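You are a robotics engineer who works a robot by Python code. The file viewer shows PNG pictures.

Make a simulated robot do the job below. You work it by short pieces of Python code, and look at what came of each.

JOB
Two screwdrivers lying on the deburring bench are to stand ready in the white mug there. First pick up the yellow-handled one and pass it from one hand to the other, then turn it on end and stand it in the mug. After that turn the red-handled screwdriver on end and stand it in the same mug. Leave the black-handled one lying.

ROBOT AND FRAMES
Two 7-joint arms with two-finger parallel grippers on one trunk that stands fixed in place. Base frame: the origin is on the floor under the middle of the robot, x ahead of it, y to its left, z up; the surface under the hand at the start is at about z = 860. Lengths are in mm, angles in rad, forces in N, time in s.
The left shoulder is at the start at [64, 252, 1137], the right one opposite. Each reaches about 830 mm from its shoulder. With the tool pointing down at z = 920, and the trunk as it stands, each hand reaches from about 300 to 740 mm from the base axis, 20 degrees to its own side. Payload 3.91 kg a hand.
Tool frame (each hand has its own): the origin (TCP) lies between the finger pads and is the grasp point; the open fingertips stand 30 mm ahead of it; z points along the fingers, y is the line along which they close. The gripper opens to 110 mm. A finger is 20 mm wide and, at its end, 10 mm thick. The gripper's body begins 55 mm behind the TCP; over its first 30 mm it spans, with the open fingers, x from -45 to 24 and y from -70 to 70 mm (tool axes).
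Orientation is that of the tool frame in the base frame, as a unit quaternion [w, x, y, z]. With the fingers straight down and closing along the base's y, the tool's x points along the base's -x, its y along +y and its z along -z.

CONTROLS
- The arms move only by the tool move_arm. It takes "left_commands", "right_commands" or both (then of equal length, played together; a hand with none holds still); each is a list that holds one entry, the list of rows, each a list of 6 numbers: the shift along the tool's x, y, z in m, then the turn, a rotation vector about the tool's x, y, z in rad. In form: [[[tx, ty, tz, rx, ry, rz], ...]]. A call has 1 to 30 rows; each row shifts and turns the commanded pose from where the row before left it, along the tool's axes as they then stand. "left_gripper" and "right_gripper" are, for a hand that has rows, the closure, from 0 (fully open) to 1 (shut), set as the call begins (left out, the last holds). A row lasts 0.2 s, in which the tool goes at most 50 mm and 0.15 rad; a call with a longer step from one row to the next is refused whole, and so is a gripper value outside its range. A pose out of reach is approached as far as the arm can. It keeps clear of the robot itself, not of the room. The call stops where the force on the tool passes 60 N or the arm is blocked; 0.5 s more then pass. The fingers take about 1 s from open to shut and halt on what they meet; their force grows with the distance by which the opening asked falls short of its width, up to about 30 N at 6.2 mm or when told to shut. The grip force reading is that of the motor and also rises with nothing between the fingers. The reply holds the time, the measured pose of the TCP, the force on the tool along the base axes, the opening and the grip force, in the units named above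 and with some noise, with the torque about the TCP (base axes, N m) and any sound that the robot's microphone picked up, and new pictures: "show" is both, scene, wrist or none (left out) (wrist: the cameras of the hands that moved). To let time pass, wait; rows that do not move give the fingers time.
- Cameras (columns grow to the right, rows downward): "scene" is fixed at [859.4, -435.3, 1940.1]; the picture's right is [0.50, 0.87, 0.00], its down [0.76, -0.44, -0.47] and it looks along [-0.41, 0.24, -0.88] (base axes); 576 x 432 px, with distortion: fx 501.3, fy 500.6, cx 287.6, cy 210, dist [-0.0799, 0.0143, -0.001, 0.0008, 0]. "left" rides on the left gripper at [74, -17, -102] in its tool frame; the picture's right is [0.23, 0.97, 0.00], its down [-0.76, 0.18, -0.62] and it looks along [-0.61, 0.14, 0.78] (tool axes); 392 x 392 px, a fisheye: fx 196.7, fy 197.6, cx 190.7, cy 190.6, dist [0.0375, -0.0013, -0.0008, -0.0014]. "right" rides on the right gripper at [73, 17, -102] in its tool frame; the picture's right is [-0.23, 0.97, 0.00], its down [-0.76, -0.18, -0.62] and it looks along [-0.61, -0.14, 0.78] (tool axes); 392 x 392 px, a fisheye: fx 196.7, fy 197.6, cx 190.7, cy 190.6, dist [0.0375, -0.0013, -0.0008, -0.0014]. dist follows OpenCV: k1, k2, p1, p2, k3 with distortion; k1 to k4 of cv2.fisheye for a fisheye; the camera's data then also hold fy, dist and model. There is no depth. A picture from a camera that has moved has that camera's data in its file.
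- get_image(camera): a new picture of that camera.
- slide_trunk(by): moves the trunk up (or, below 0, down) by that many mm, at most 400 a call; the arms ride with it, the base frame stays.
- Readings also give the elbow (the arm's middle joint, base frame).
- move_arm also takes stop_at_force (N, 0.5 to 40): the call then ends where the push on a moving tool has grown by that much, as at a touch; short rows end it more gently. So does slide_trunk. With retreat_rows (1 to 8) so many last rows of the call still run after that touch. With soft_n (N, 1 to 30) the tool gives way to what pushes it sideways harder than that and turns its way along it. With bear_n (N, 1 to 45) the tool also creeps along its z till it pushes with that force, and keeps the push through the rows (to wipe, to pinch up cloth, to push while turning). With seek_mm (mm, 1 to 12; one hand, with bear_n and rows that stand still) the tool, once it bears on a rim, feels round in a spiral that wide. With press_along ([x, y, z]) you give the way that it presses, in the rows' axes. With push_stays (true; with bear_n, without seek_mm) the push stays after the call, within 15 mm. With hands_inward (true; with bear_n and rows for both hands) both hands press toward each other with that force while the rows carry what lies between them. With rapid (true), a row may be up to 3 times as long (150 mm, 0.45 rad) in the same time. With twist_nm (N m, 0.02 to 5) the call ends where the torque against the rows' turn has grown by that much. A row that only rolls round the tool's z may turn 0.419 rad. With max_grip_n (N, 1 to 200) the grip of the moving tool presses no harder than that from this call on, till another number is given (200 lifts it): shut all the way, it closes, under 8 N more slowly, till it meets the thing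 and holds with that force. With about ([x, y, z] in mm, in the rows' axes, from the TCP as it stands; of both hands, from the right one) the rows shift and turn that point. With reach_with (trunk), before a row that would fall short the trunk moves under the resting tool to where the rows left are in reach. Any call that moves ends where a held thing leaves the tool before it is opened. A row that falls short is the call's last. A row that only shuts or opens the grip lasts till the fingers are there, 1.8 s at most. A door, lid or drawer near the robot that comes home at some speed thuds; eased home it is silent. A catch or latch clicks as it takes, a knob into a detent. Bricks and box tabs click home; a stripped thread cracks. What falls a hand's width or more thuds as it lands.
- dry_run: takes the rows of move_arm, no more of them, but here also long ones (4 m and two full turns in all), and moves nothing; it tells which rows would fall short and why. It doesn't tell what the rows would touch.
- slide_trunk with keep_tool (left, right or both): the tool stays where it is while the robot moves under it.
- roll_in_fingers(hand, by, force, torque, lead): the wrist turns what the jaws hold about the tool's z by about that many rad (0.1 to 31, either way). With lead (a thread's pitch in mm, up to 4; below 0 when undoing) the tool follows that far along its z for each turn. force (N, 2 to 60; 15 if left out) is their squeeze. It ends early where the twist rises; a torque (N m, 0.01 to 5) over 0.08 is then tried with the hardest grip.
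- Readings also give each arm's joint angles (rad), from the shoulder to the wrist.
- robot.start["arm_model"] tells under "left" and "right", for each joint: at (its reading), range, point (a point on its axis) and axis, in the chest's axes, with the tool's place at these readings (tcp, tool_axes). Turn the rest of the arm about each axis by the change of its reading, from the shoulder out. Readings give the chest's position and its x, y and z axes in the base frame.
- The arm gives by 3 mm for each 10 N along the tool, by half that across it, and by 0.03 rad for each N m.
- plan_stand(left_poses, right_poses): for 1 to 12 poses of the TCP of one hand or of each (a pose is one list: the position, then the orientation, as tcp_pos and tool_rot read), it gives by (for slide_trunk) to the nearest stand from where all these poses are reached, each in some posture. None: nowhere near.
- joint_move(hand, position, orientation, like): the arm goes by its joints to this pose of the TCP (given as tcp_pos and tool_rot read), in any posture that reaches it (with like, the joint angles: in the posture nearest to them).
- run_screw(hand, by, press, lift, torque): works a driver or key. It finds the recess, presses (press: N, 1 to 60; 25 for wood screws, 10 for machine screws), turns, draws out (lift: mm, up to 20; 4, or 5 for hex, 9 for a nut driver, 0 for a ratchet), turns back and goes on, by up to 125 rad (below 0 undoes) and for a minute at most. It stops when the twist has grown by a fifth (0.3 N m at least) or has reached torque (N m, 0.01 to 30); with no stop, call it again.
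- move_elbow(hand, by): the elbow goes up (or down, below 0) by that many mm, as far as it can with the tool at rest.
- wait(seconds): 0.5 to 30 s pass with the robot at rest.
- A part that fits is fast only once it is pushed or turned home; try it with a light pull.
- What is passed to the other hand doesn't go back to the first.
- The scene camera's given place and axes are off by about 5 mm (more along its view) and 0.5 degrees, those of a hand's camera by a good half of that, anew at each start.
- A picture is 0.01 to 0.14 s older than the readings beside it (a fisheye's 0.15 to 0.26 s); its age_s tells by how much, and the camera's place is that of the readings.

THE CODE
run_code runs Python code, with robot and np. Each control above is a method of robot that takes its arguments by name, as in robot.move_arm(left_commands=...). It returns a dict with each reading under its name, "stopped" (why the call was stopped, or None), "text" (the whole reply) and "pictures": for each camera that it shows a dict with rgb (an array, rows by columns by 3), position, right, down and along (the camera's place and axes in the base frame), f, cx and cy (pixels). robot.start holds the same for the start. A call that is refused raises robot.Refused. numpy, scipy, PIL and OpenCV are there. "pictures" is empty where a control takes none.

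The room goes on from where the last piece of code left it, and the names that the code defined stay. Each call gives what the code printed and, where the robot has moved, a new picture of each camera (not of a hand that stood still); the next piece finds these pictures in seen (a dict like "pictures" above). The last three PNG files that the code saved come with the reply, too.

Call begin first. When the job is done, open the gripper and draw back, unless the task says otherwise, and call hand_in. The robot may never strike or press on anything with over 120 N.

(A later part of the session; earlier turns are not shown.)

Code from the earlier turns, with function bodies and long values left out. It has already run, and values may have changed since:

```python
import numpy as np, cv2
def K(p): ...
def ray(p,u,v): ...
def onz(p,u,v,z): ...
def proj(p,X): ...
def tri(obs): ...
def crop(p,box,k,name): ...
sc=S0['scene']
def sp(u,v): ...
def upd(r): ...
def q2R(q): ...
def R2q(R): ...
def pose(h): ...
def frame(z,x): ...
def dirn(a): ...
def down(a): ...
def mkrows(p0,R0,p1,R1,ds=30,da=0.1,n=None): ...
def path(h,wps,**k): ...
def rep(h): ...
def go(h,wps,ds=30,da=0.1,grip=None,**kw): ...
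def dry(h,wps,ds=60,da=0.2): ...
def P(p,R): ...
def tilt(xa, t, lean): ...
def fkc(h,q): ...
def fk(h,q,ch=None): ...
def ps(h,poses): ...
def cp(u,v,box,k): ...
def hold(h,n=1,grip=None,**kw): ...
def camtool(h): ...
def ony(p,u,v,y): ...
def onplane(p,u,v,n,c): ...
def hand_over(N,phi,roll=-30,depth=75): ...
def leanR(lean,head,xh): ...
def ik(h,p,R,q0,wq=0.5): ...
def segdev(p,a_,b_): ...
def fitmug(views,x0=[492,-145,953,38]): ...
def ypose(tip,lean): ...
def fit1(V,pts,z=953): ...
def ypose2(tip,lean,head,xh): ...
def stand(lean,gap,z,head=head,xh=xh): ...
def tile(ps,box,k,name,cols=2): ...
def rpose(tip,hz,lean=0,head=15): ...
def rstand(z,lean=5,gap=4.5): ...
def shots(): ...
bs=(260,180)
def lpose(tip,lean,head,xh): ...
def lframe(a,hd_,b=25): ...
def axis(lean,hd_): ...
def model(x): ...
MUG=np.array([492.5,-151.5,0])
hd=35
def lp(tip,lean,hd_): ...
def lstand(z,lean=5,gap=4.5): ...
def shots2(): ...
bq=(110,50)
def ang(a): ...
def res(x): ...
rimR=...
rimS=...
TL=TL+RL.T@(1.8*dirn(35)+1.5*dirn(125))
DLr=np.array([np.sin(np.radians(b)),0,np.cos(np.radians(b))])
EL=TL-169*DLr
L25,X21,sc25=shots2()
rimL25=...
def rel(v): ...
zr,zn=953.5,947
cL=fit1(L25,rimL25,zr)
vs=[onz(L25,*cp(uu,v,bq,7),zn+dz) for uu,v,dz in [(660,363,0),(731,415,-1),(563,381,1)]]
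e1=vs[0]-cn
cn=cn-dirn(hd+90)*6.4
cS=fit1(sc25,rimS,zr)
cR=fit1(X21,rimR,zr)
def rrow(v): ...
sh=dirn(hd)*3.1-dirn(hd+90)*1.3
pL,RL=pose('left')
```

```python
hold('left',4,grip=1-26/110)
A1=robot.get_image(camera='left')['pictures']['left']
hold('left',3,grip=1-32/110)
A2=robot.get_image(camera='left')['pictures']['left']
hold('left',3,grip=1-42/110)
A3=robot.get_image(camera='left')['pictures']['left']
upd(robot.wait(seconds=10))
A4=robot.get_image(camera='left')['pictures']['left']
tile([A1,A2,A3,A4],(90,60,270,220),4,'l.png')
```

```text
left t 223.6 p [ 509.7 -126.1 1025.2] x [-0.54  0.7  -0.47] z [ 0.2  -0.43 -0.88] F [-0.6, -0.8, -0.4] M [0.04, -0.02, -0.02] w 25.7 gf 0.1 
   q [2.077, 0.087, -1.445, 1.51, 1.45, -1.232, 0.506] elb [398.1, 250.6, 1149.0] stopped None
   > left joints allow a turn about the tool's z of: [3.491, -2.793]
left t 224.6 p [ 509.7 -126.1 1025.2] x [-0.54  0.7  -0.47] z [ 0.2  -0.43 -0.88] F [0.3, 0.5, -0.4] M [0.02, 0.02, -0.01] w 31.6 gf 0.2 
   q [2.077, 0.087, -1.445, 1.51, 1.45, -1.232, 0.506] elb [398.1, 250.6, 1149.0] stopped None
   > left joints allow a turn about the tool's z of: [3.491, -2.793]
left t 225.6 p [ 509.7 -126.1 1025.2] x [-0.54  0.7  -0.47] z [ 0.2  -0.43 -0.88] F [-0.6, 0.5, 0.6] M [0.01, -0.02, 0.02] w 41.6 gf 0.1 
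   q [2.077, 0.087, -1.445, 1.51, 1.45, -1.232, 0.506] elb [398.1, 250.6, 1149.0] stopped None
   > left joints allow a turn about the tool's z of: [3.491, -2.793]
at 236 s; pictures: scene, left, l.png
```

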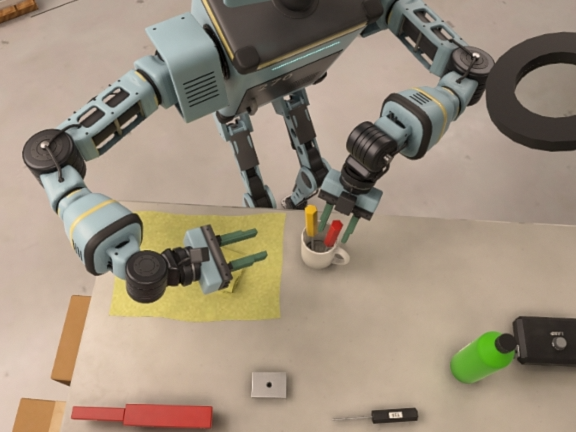

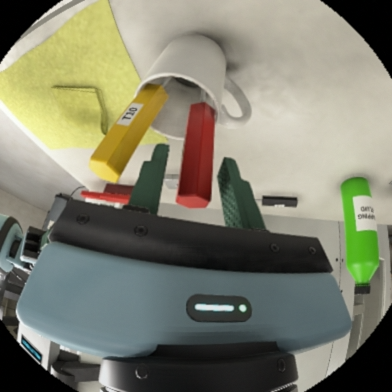

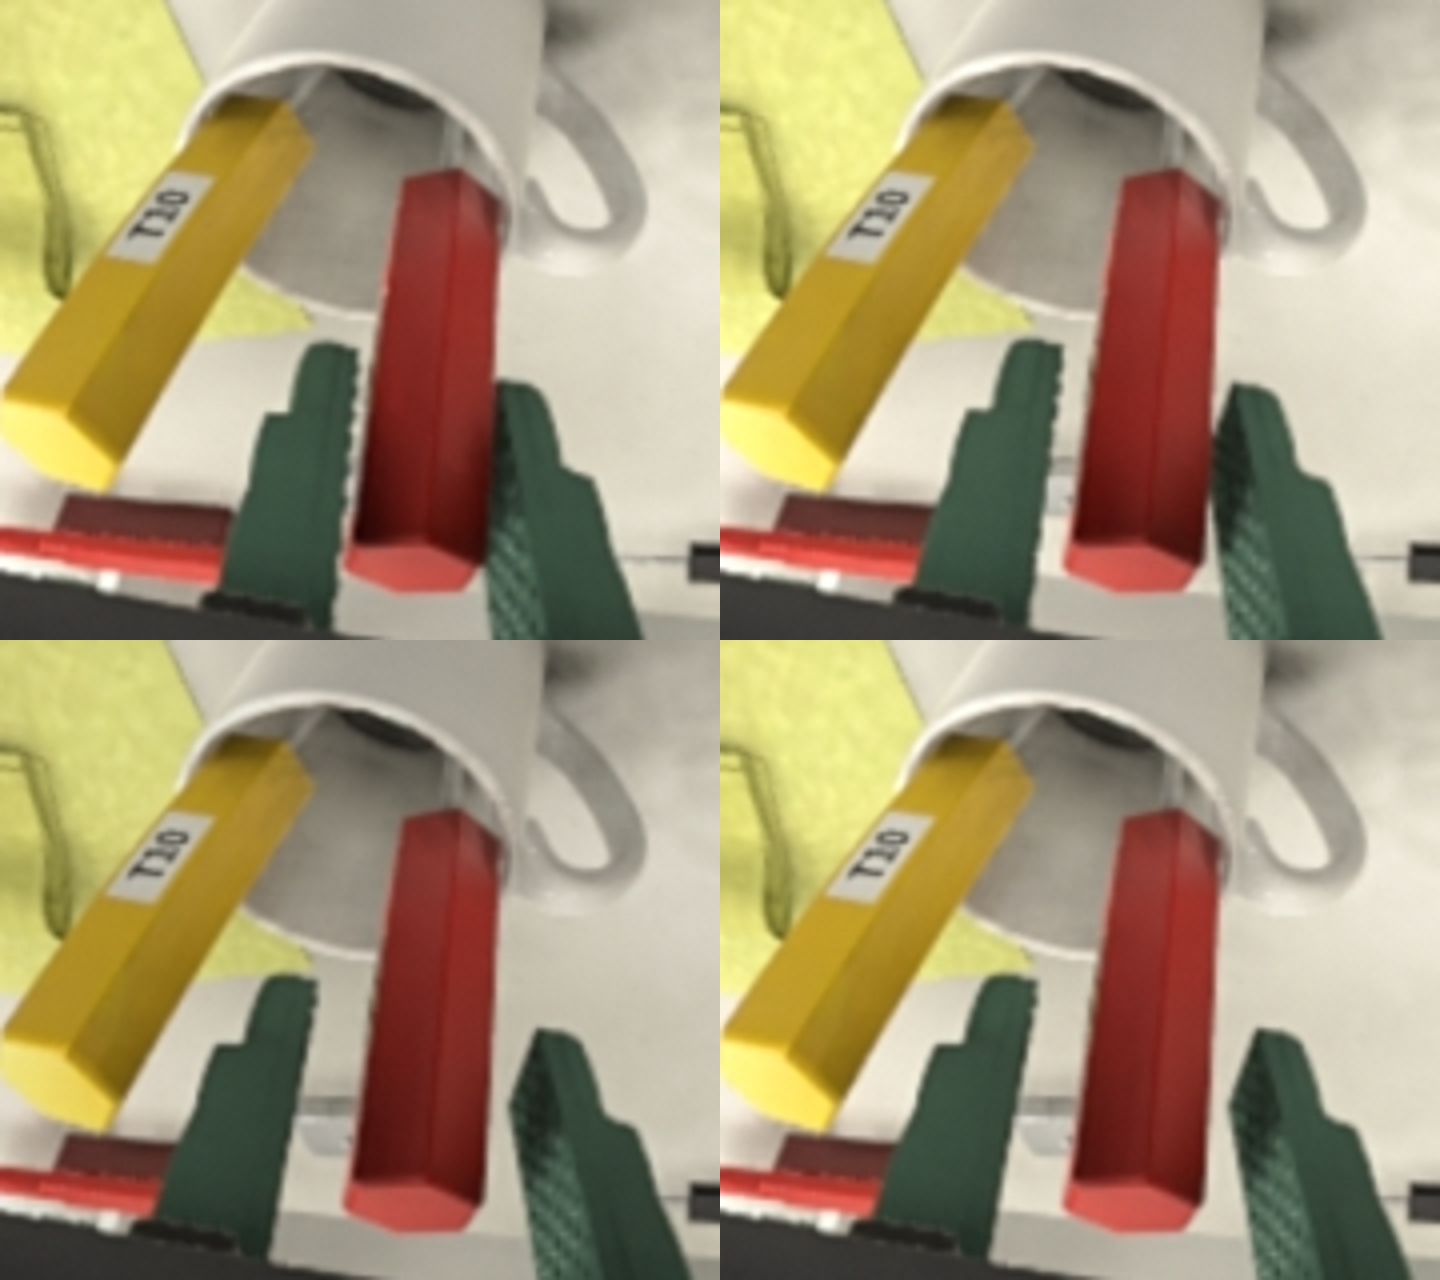

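```python
pL,RL=pose('left')
w=[(pL-RL[:,2]*70,RL),(np.array([470,90,1110.]),RL)]
r=dry('left',w,ds=20)
go('left',w[:1],ds=7)
go('left',w[1:],ds=20)
hold('left',3,grip=0.0)
p,Rm=pose('right')
go('right',[(p+[-10,-50,25],Rm)],ds=15,grip=0.0)
upd(robot.wait(seconds=1))
F1=robot.get_image(camera='scene')['pictures']['scene'];G1=robot.get_image(camera='right')['pictures']['right']
upd(robot.wait(seconds=30));rep('left');rep('right')
F2=robot.get_image(camera='scene')['pictures']['scene'];G2=robot.get_image(camera='right')['pictures']['right']
tile([F1,F2],(280,190,360,280),8,'s.png');tile([G1,G2],(140,80,250,200),6,'r.png')
tile([sc,F2],(40,170,576,432),2,'all.png',cols=1)
```

```text
every row is in reach
left t 238.1 p [ 496.5  -96.  1087.6] x [-0.54  0.7  -0.47] z [ 0.2  -0.43 -0.88] F [-0.3, 0.4, -0.3] M [0.0, 0.04, -0.02] w 41.6 gf 0.1 
   q [2.155, 0.166, -1.353, 1.597, 1.534, -1.335, 0.522] elb [393.1, 279.3, 1180.1] stopped None
   > left joints allow a turn about the tool's z of: [3.491, -2.443]
left t 240.6 p [ 469.3   88.4 1109.6] x [-0.54  0.7  -0.47] z [ 0.2  -0.43 -0.88] F [0.8, -1.0, -0.5] M [-0.02, 0.02, -0.01] w 41.6 gf 0.0 
   q [2.155, 0.7, -1.251, 1.981, 1.716, -1.407, 0.387] elb [334.1, 444.3, 1175.0] stopped None
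   > left joints allow a turn about the tool's z of: [3.316, -2.618]
left t 241.9 p [ 469.3   88.2 1109.7] x [-0.54  0.7  -0.47] z [ 0.21 -0.43 -0.88] F [-0.2, 0.5, 0.3] M [-0.02, 0.0, 0.02] w 109.6 gf 0.1 
   q [2.155, 0.7, -1.251, 1.979, 1.716, -1.408, 0.387] elb [335.8, 446.5, 1175.7] stopped None
   > left joints allow a turn about the tool's z of: [3.316, -2.618]
right t 243.2 p [ 480.1 -368.5 1106.4] x [0.11 0.29 0.95] z [ 0.06  0.95 -0.3 ] F [0.3, 0.0, 0.0] M [0.02, 0.03, -0.03] w 110.1 gf 0.0 
   q [-0.895, 1.782, 1.388, 1.532, 2.871, -1.36, 1.758] elb [161.8, -571.2, 1151.8] stopped None
   > right joints allow a turn about the tool's z of: [1.222, -4.712]
left t 274.2 p [ 469.3   88.2 1109.7] x [-0.54  0.7  -0.47] z [ 0.21 -0.43 -0.88] F [0.1, -0.6, -0.5] M [0.0, 0.01, 0.01] w 109.6 gf 0.1 
   q [2.149, 0.703, -1.265, 1.983, 1.712, -1.395, 0.386] elb [333.7, 445.2, 1176.7] stopped None
right t 274.2 p [ 479.9 -368.3 1106.5] x [0.11 0.29 0.95] z [ 0.06  0.95 -0.3 ] F [-0.4, 0.3, -0.7] M [-0.02, 0.0, 0.01] w 110.1 gf 0.0 
   q [-0.895, 1.782, 1.388, 1.532, 2.871, -1.36, 1.758] elb [161.8, -571.2, 1151.8] stopped None
at 274 s; pictures: scene, right, left, s.png, r.png, all.png
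```

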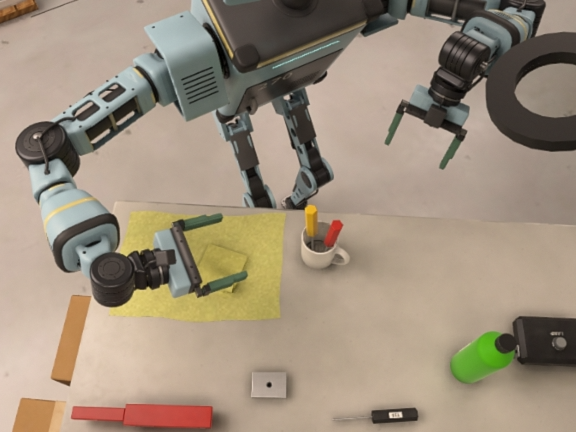

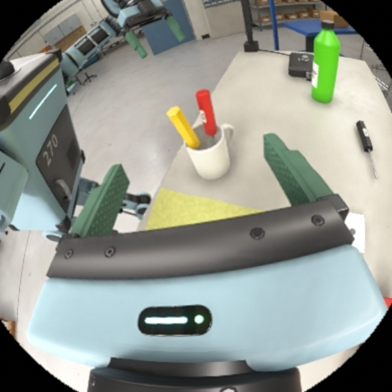

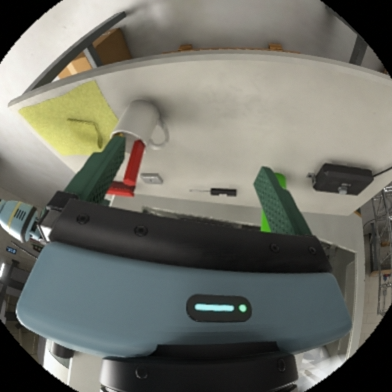

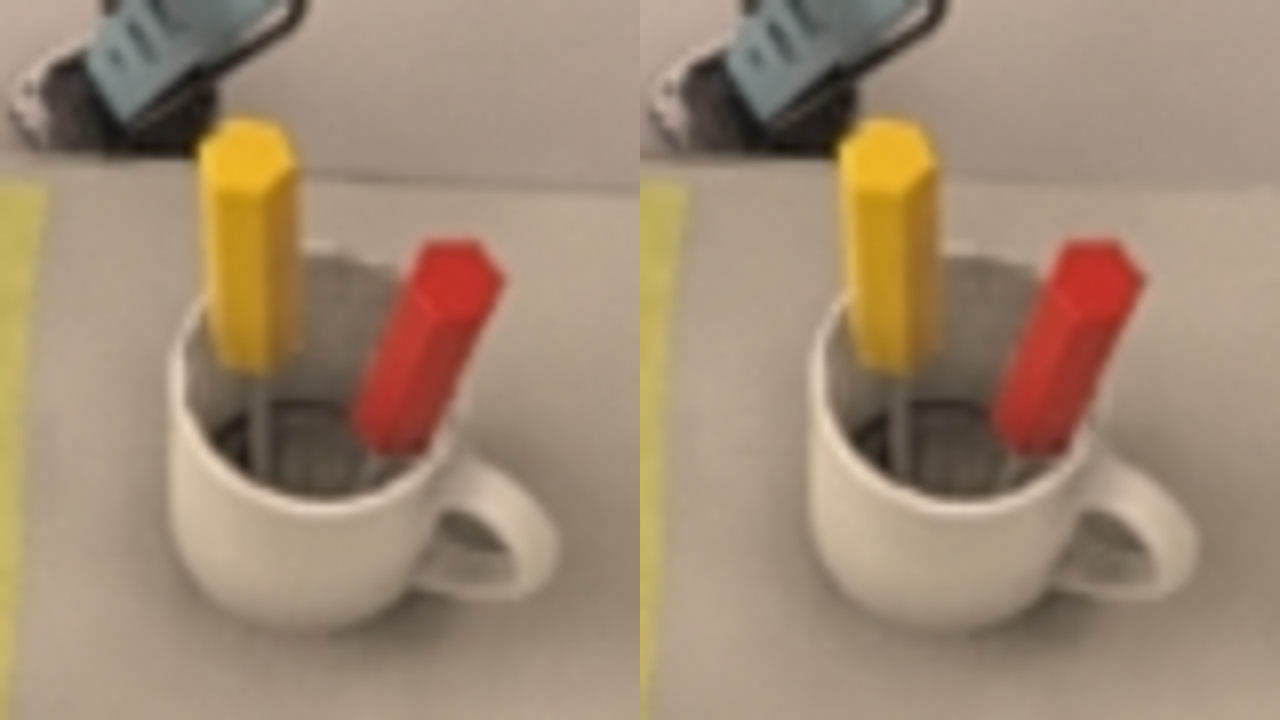

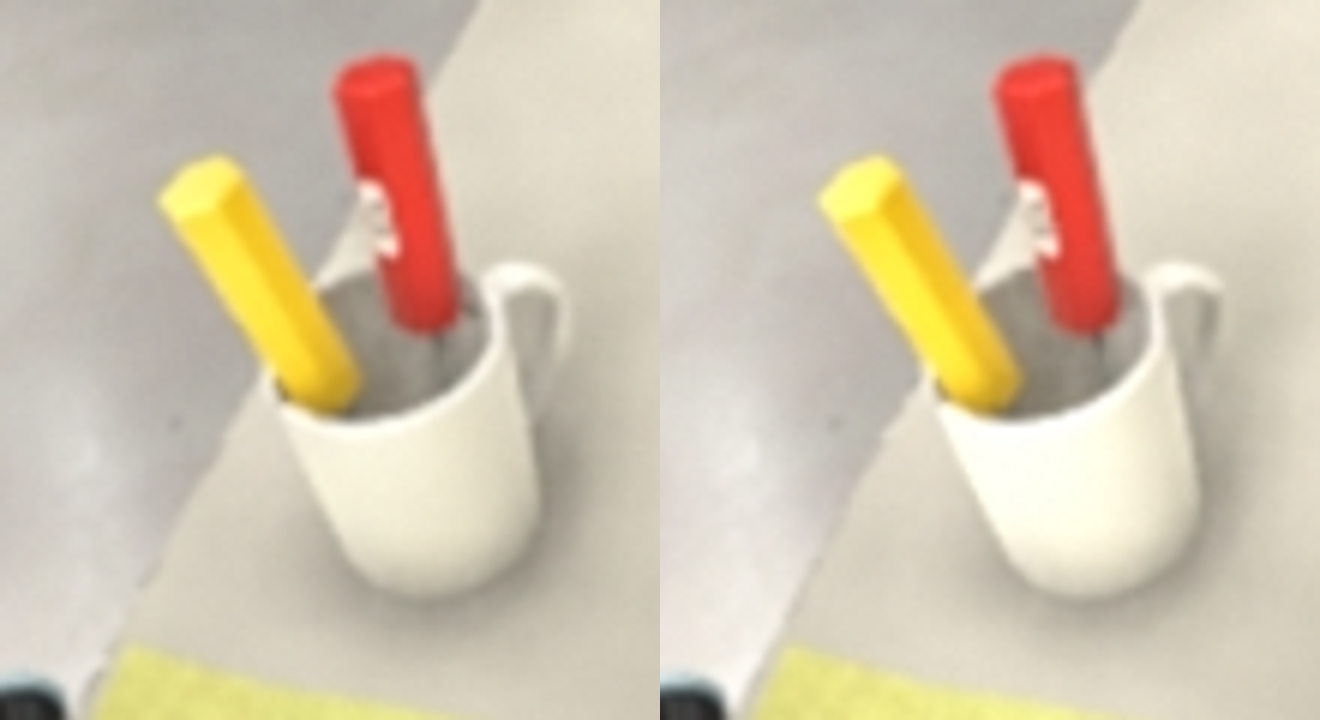

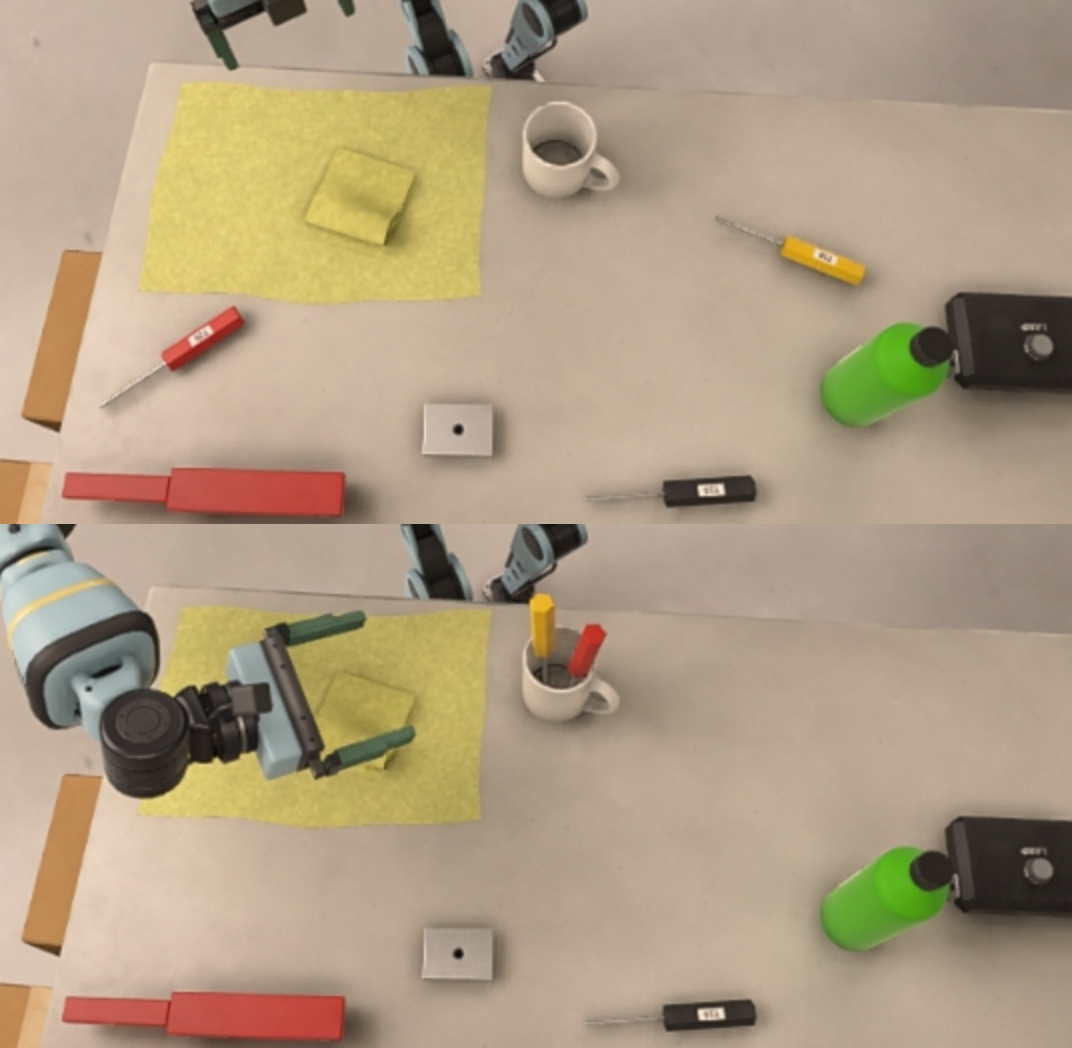

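Request:
hand_in()

```text
Handed in.
```

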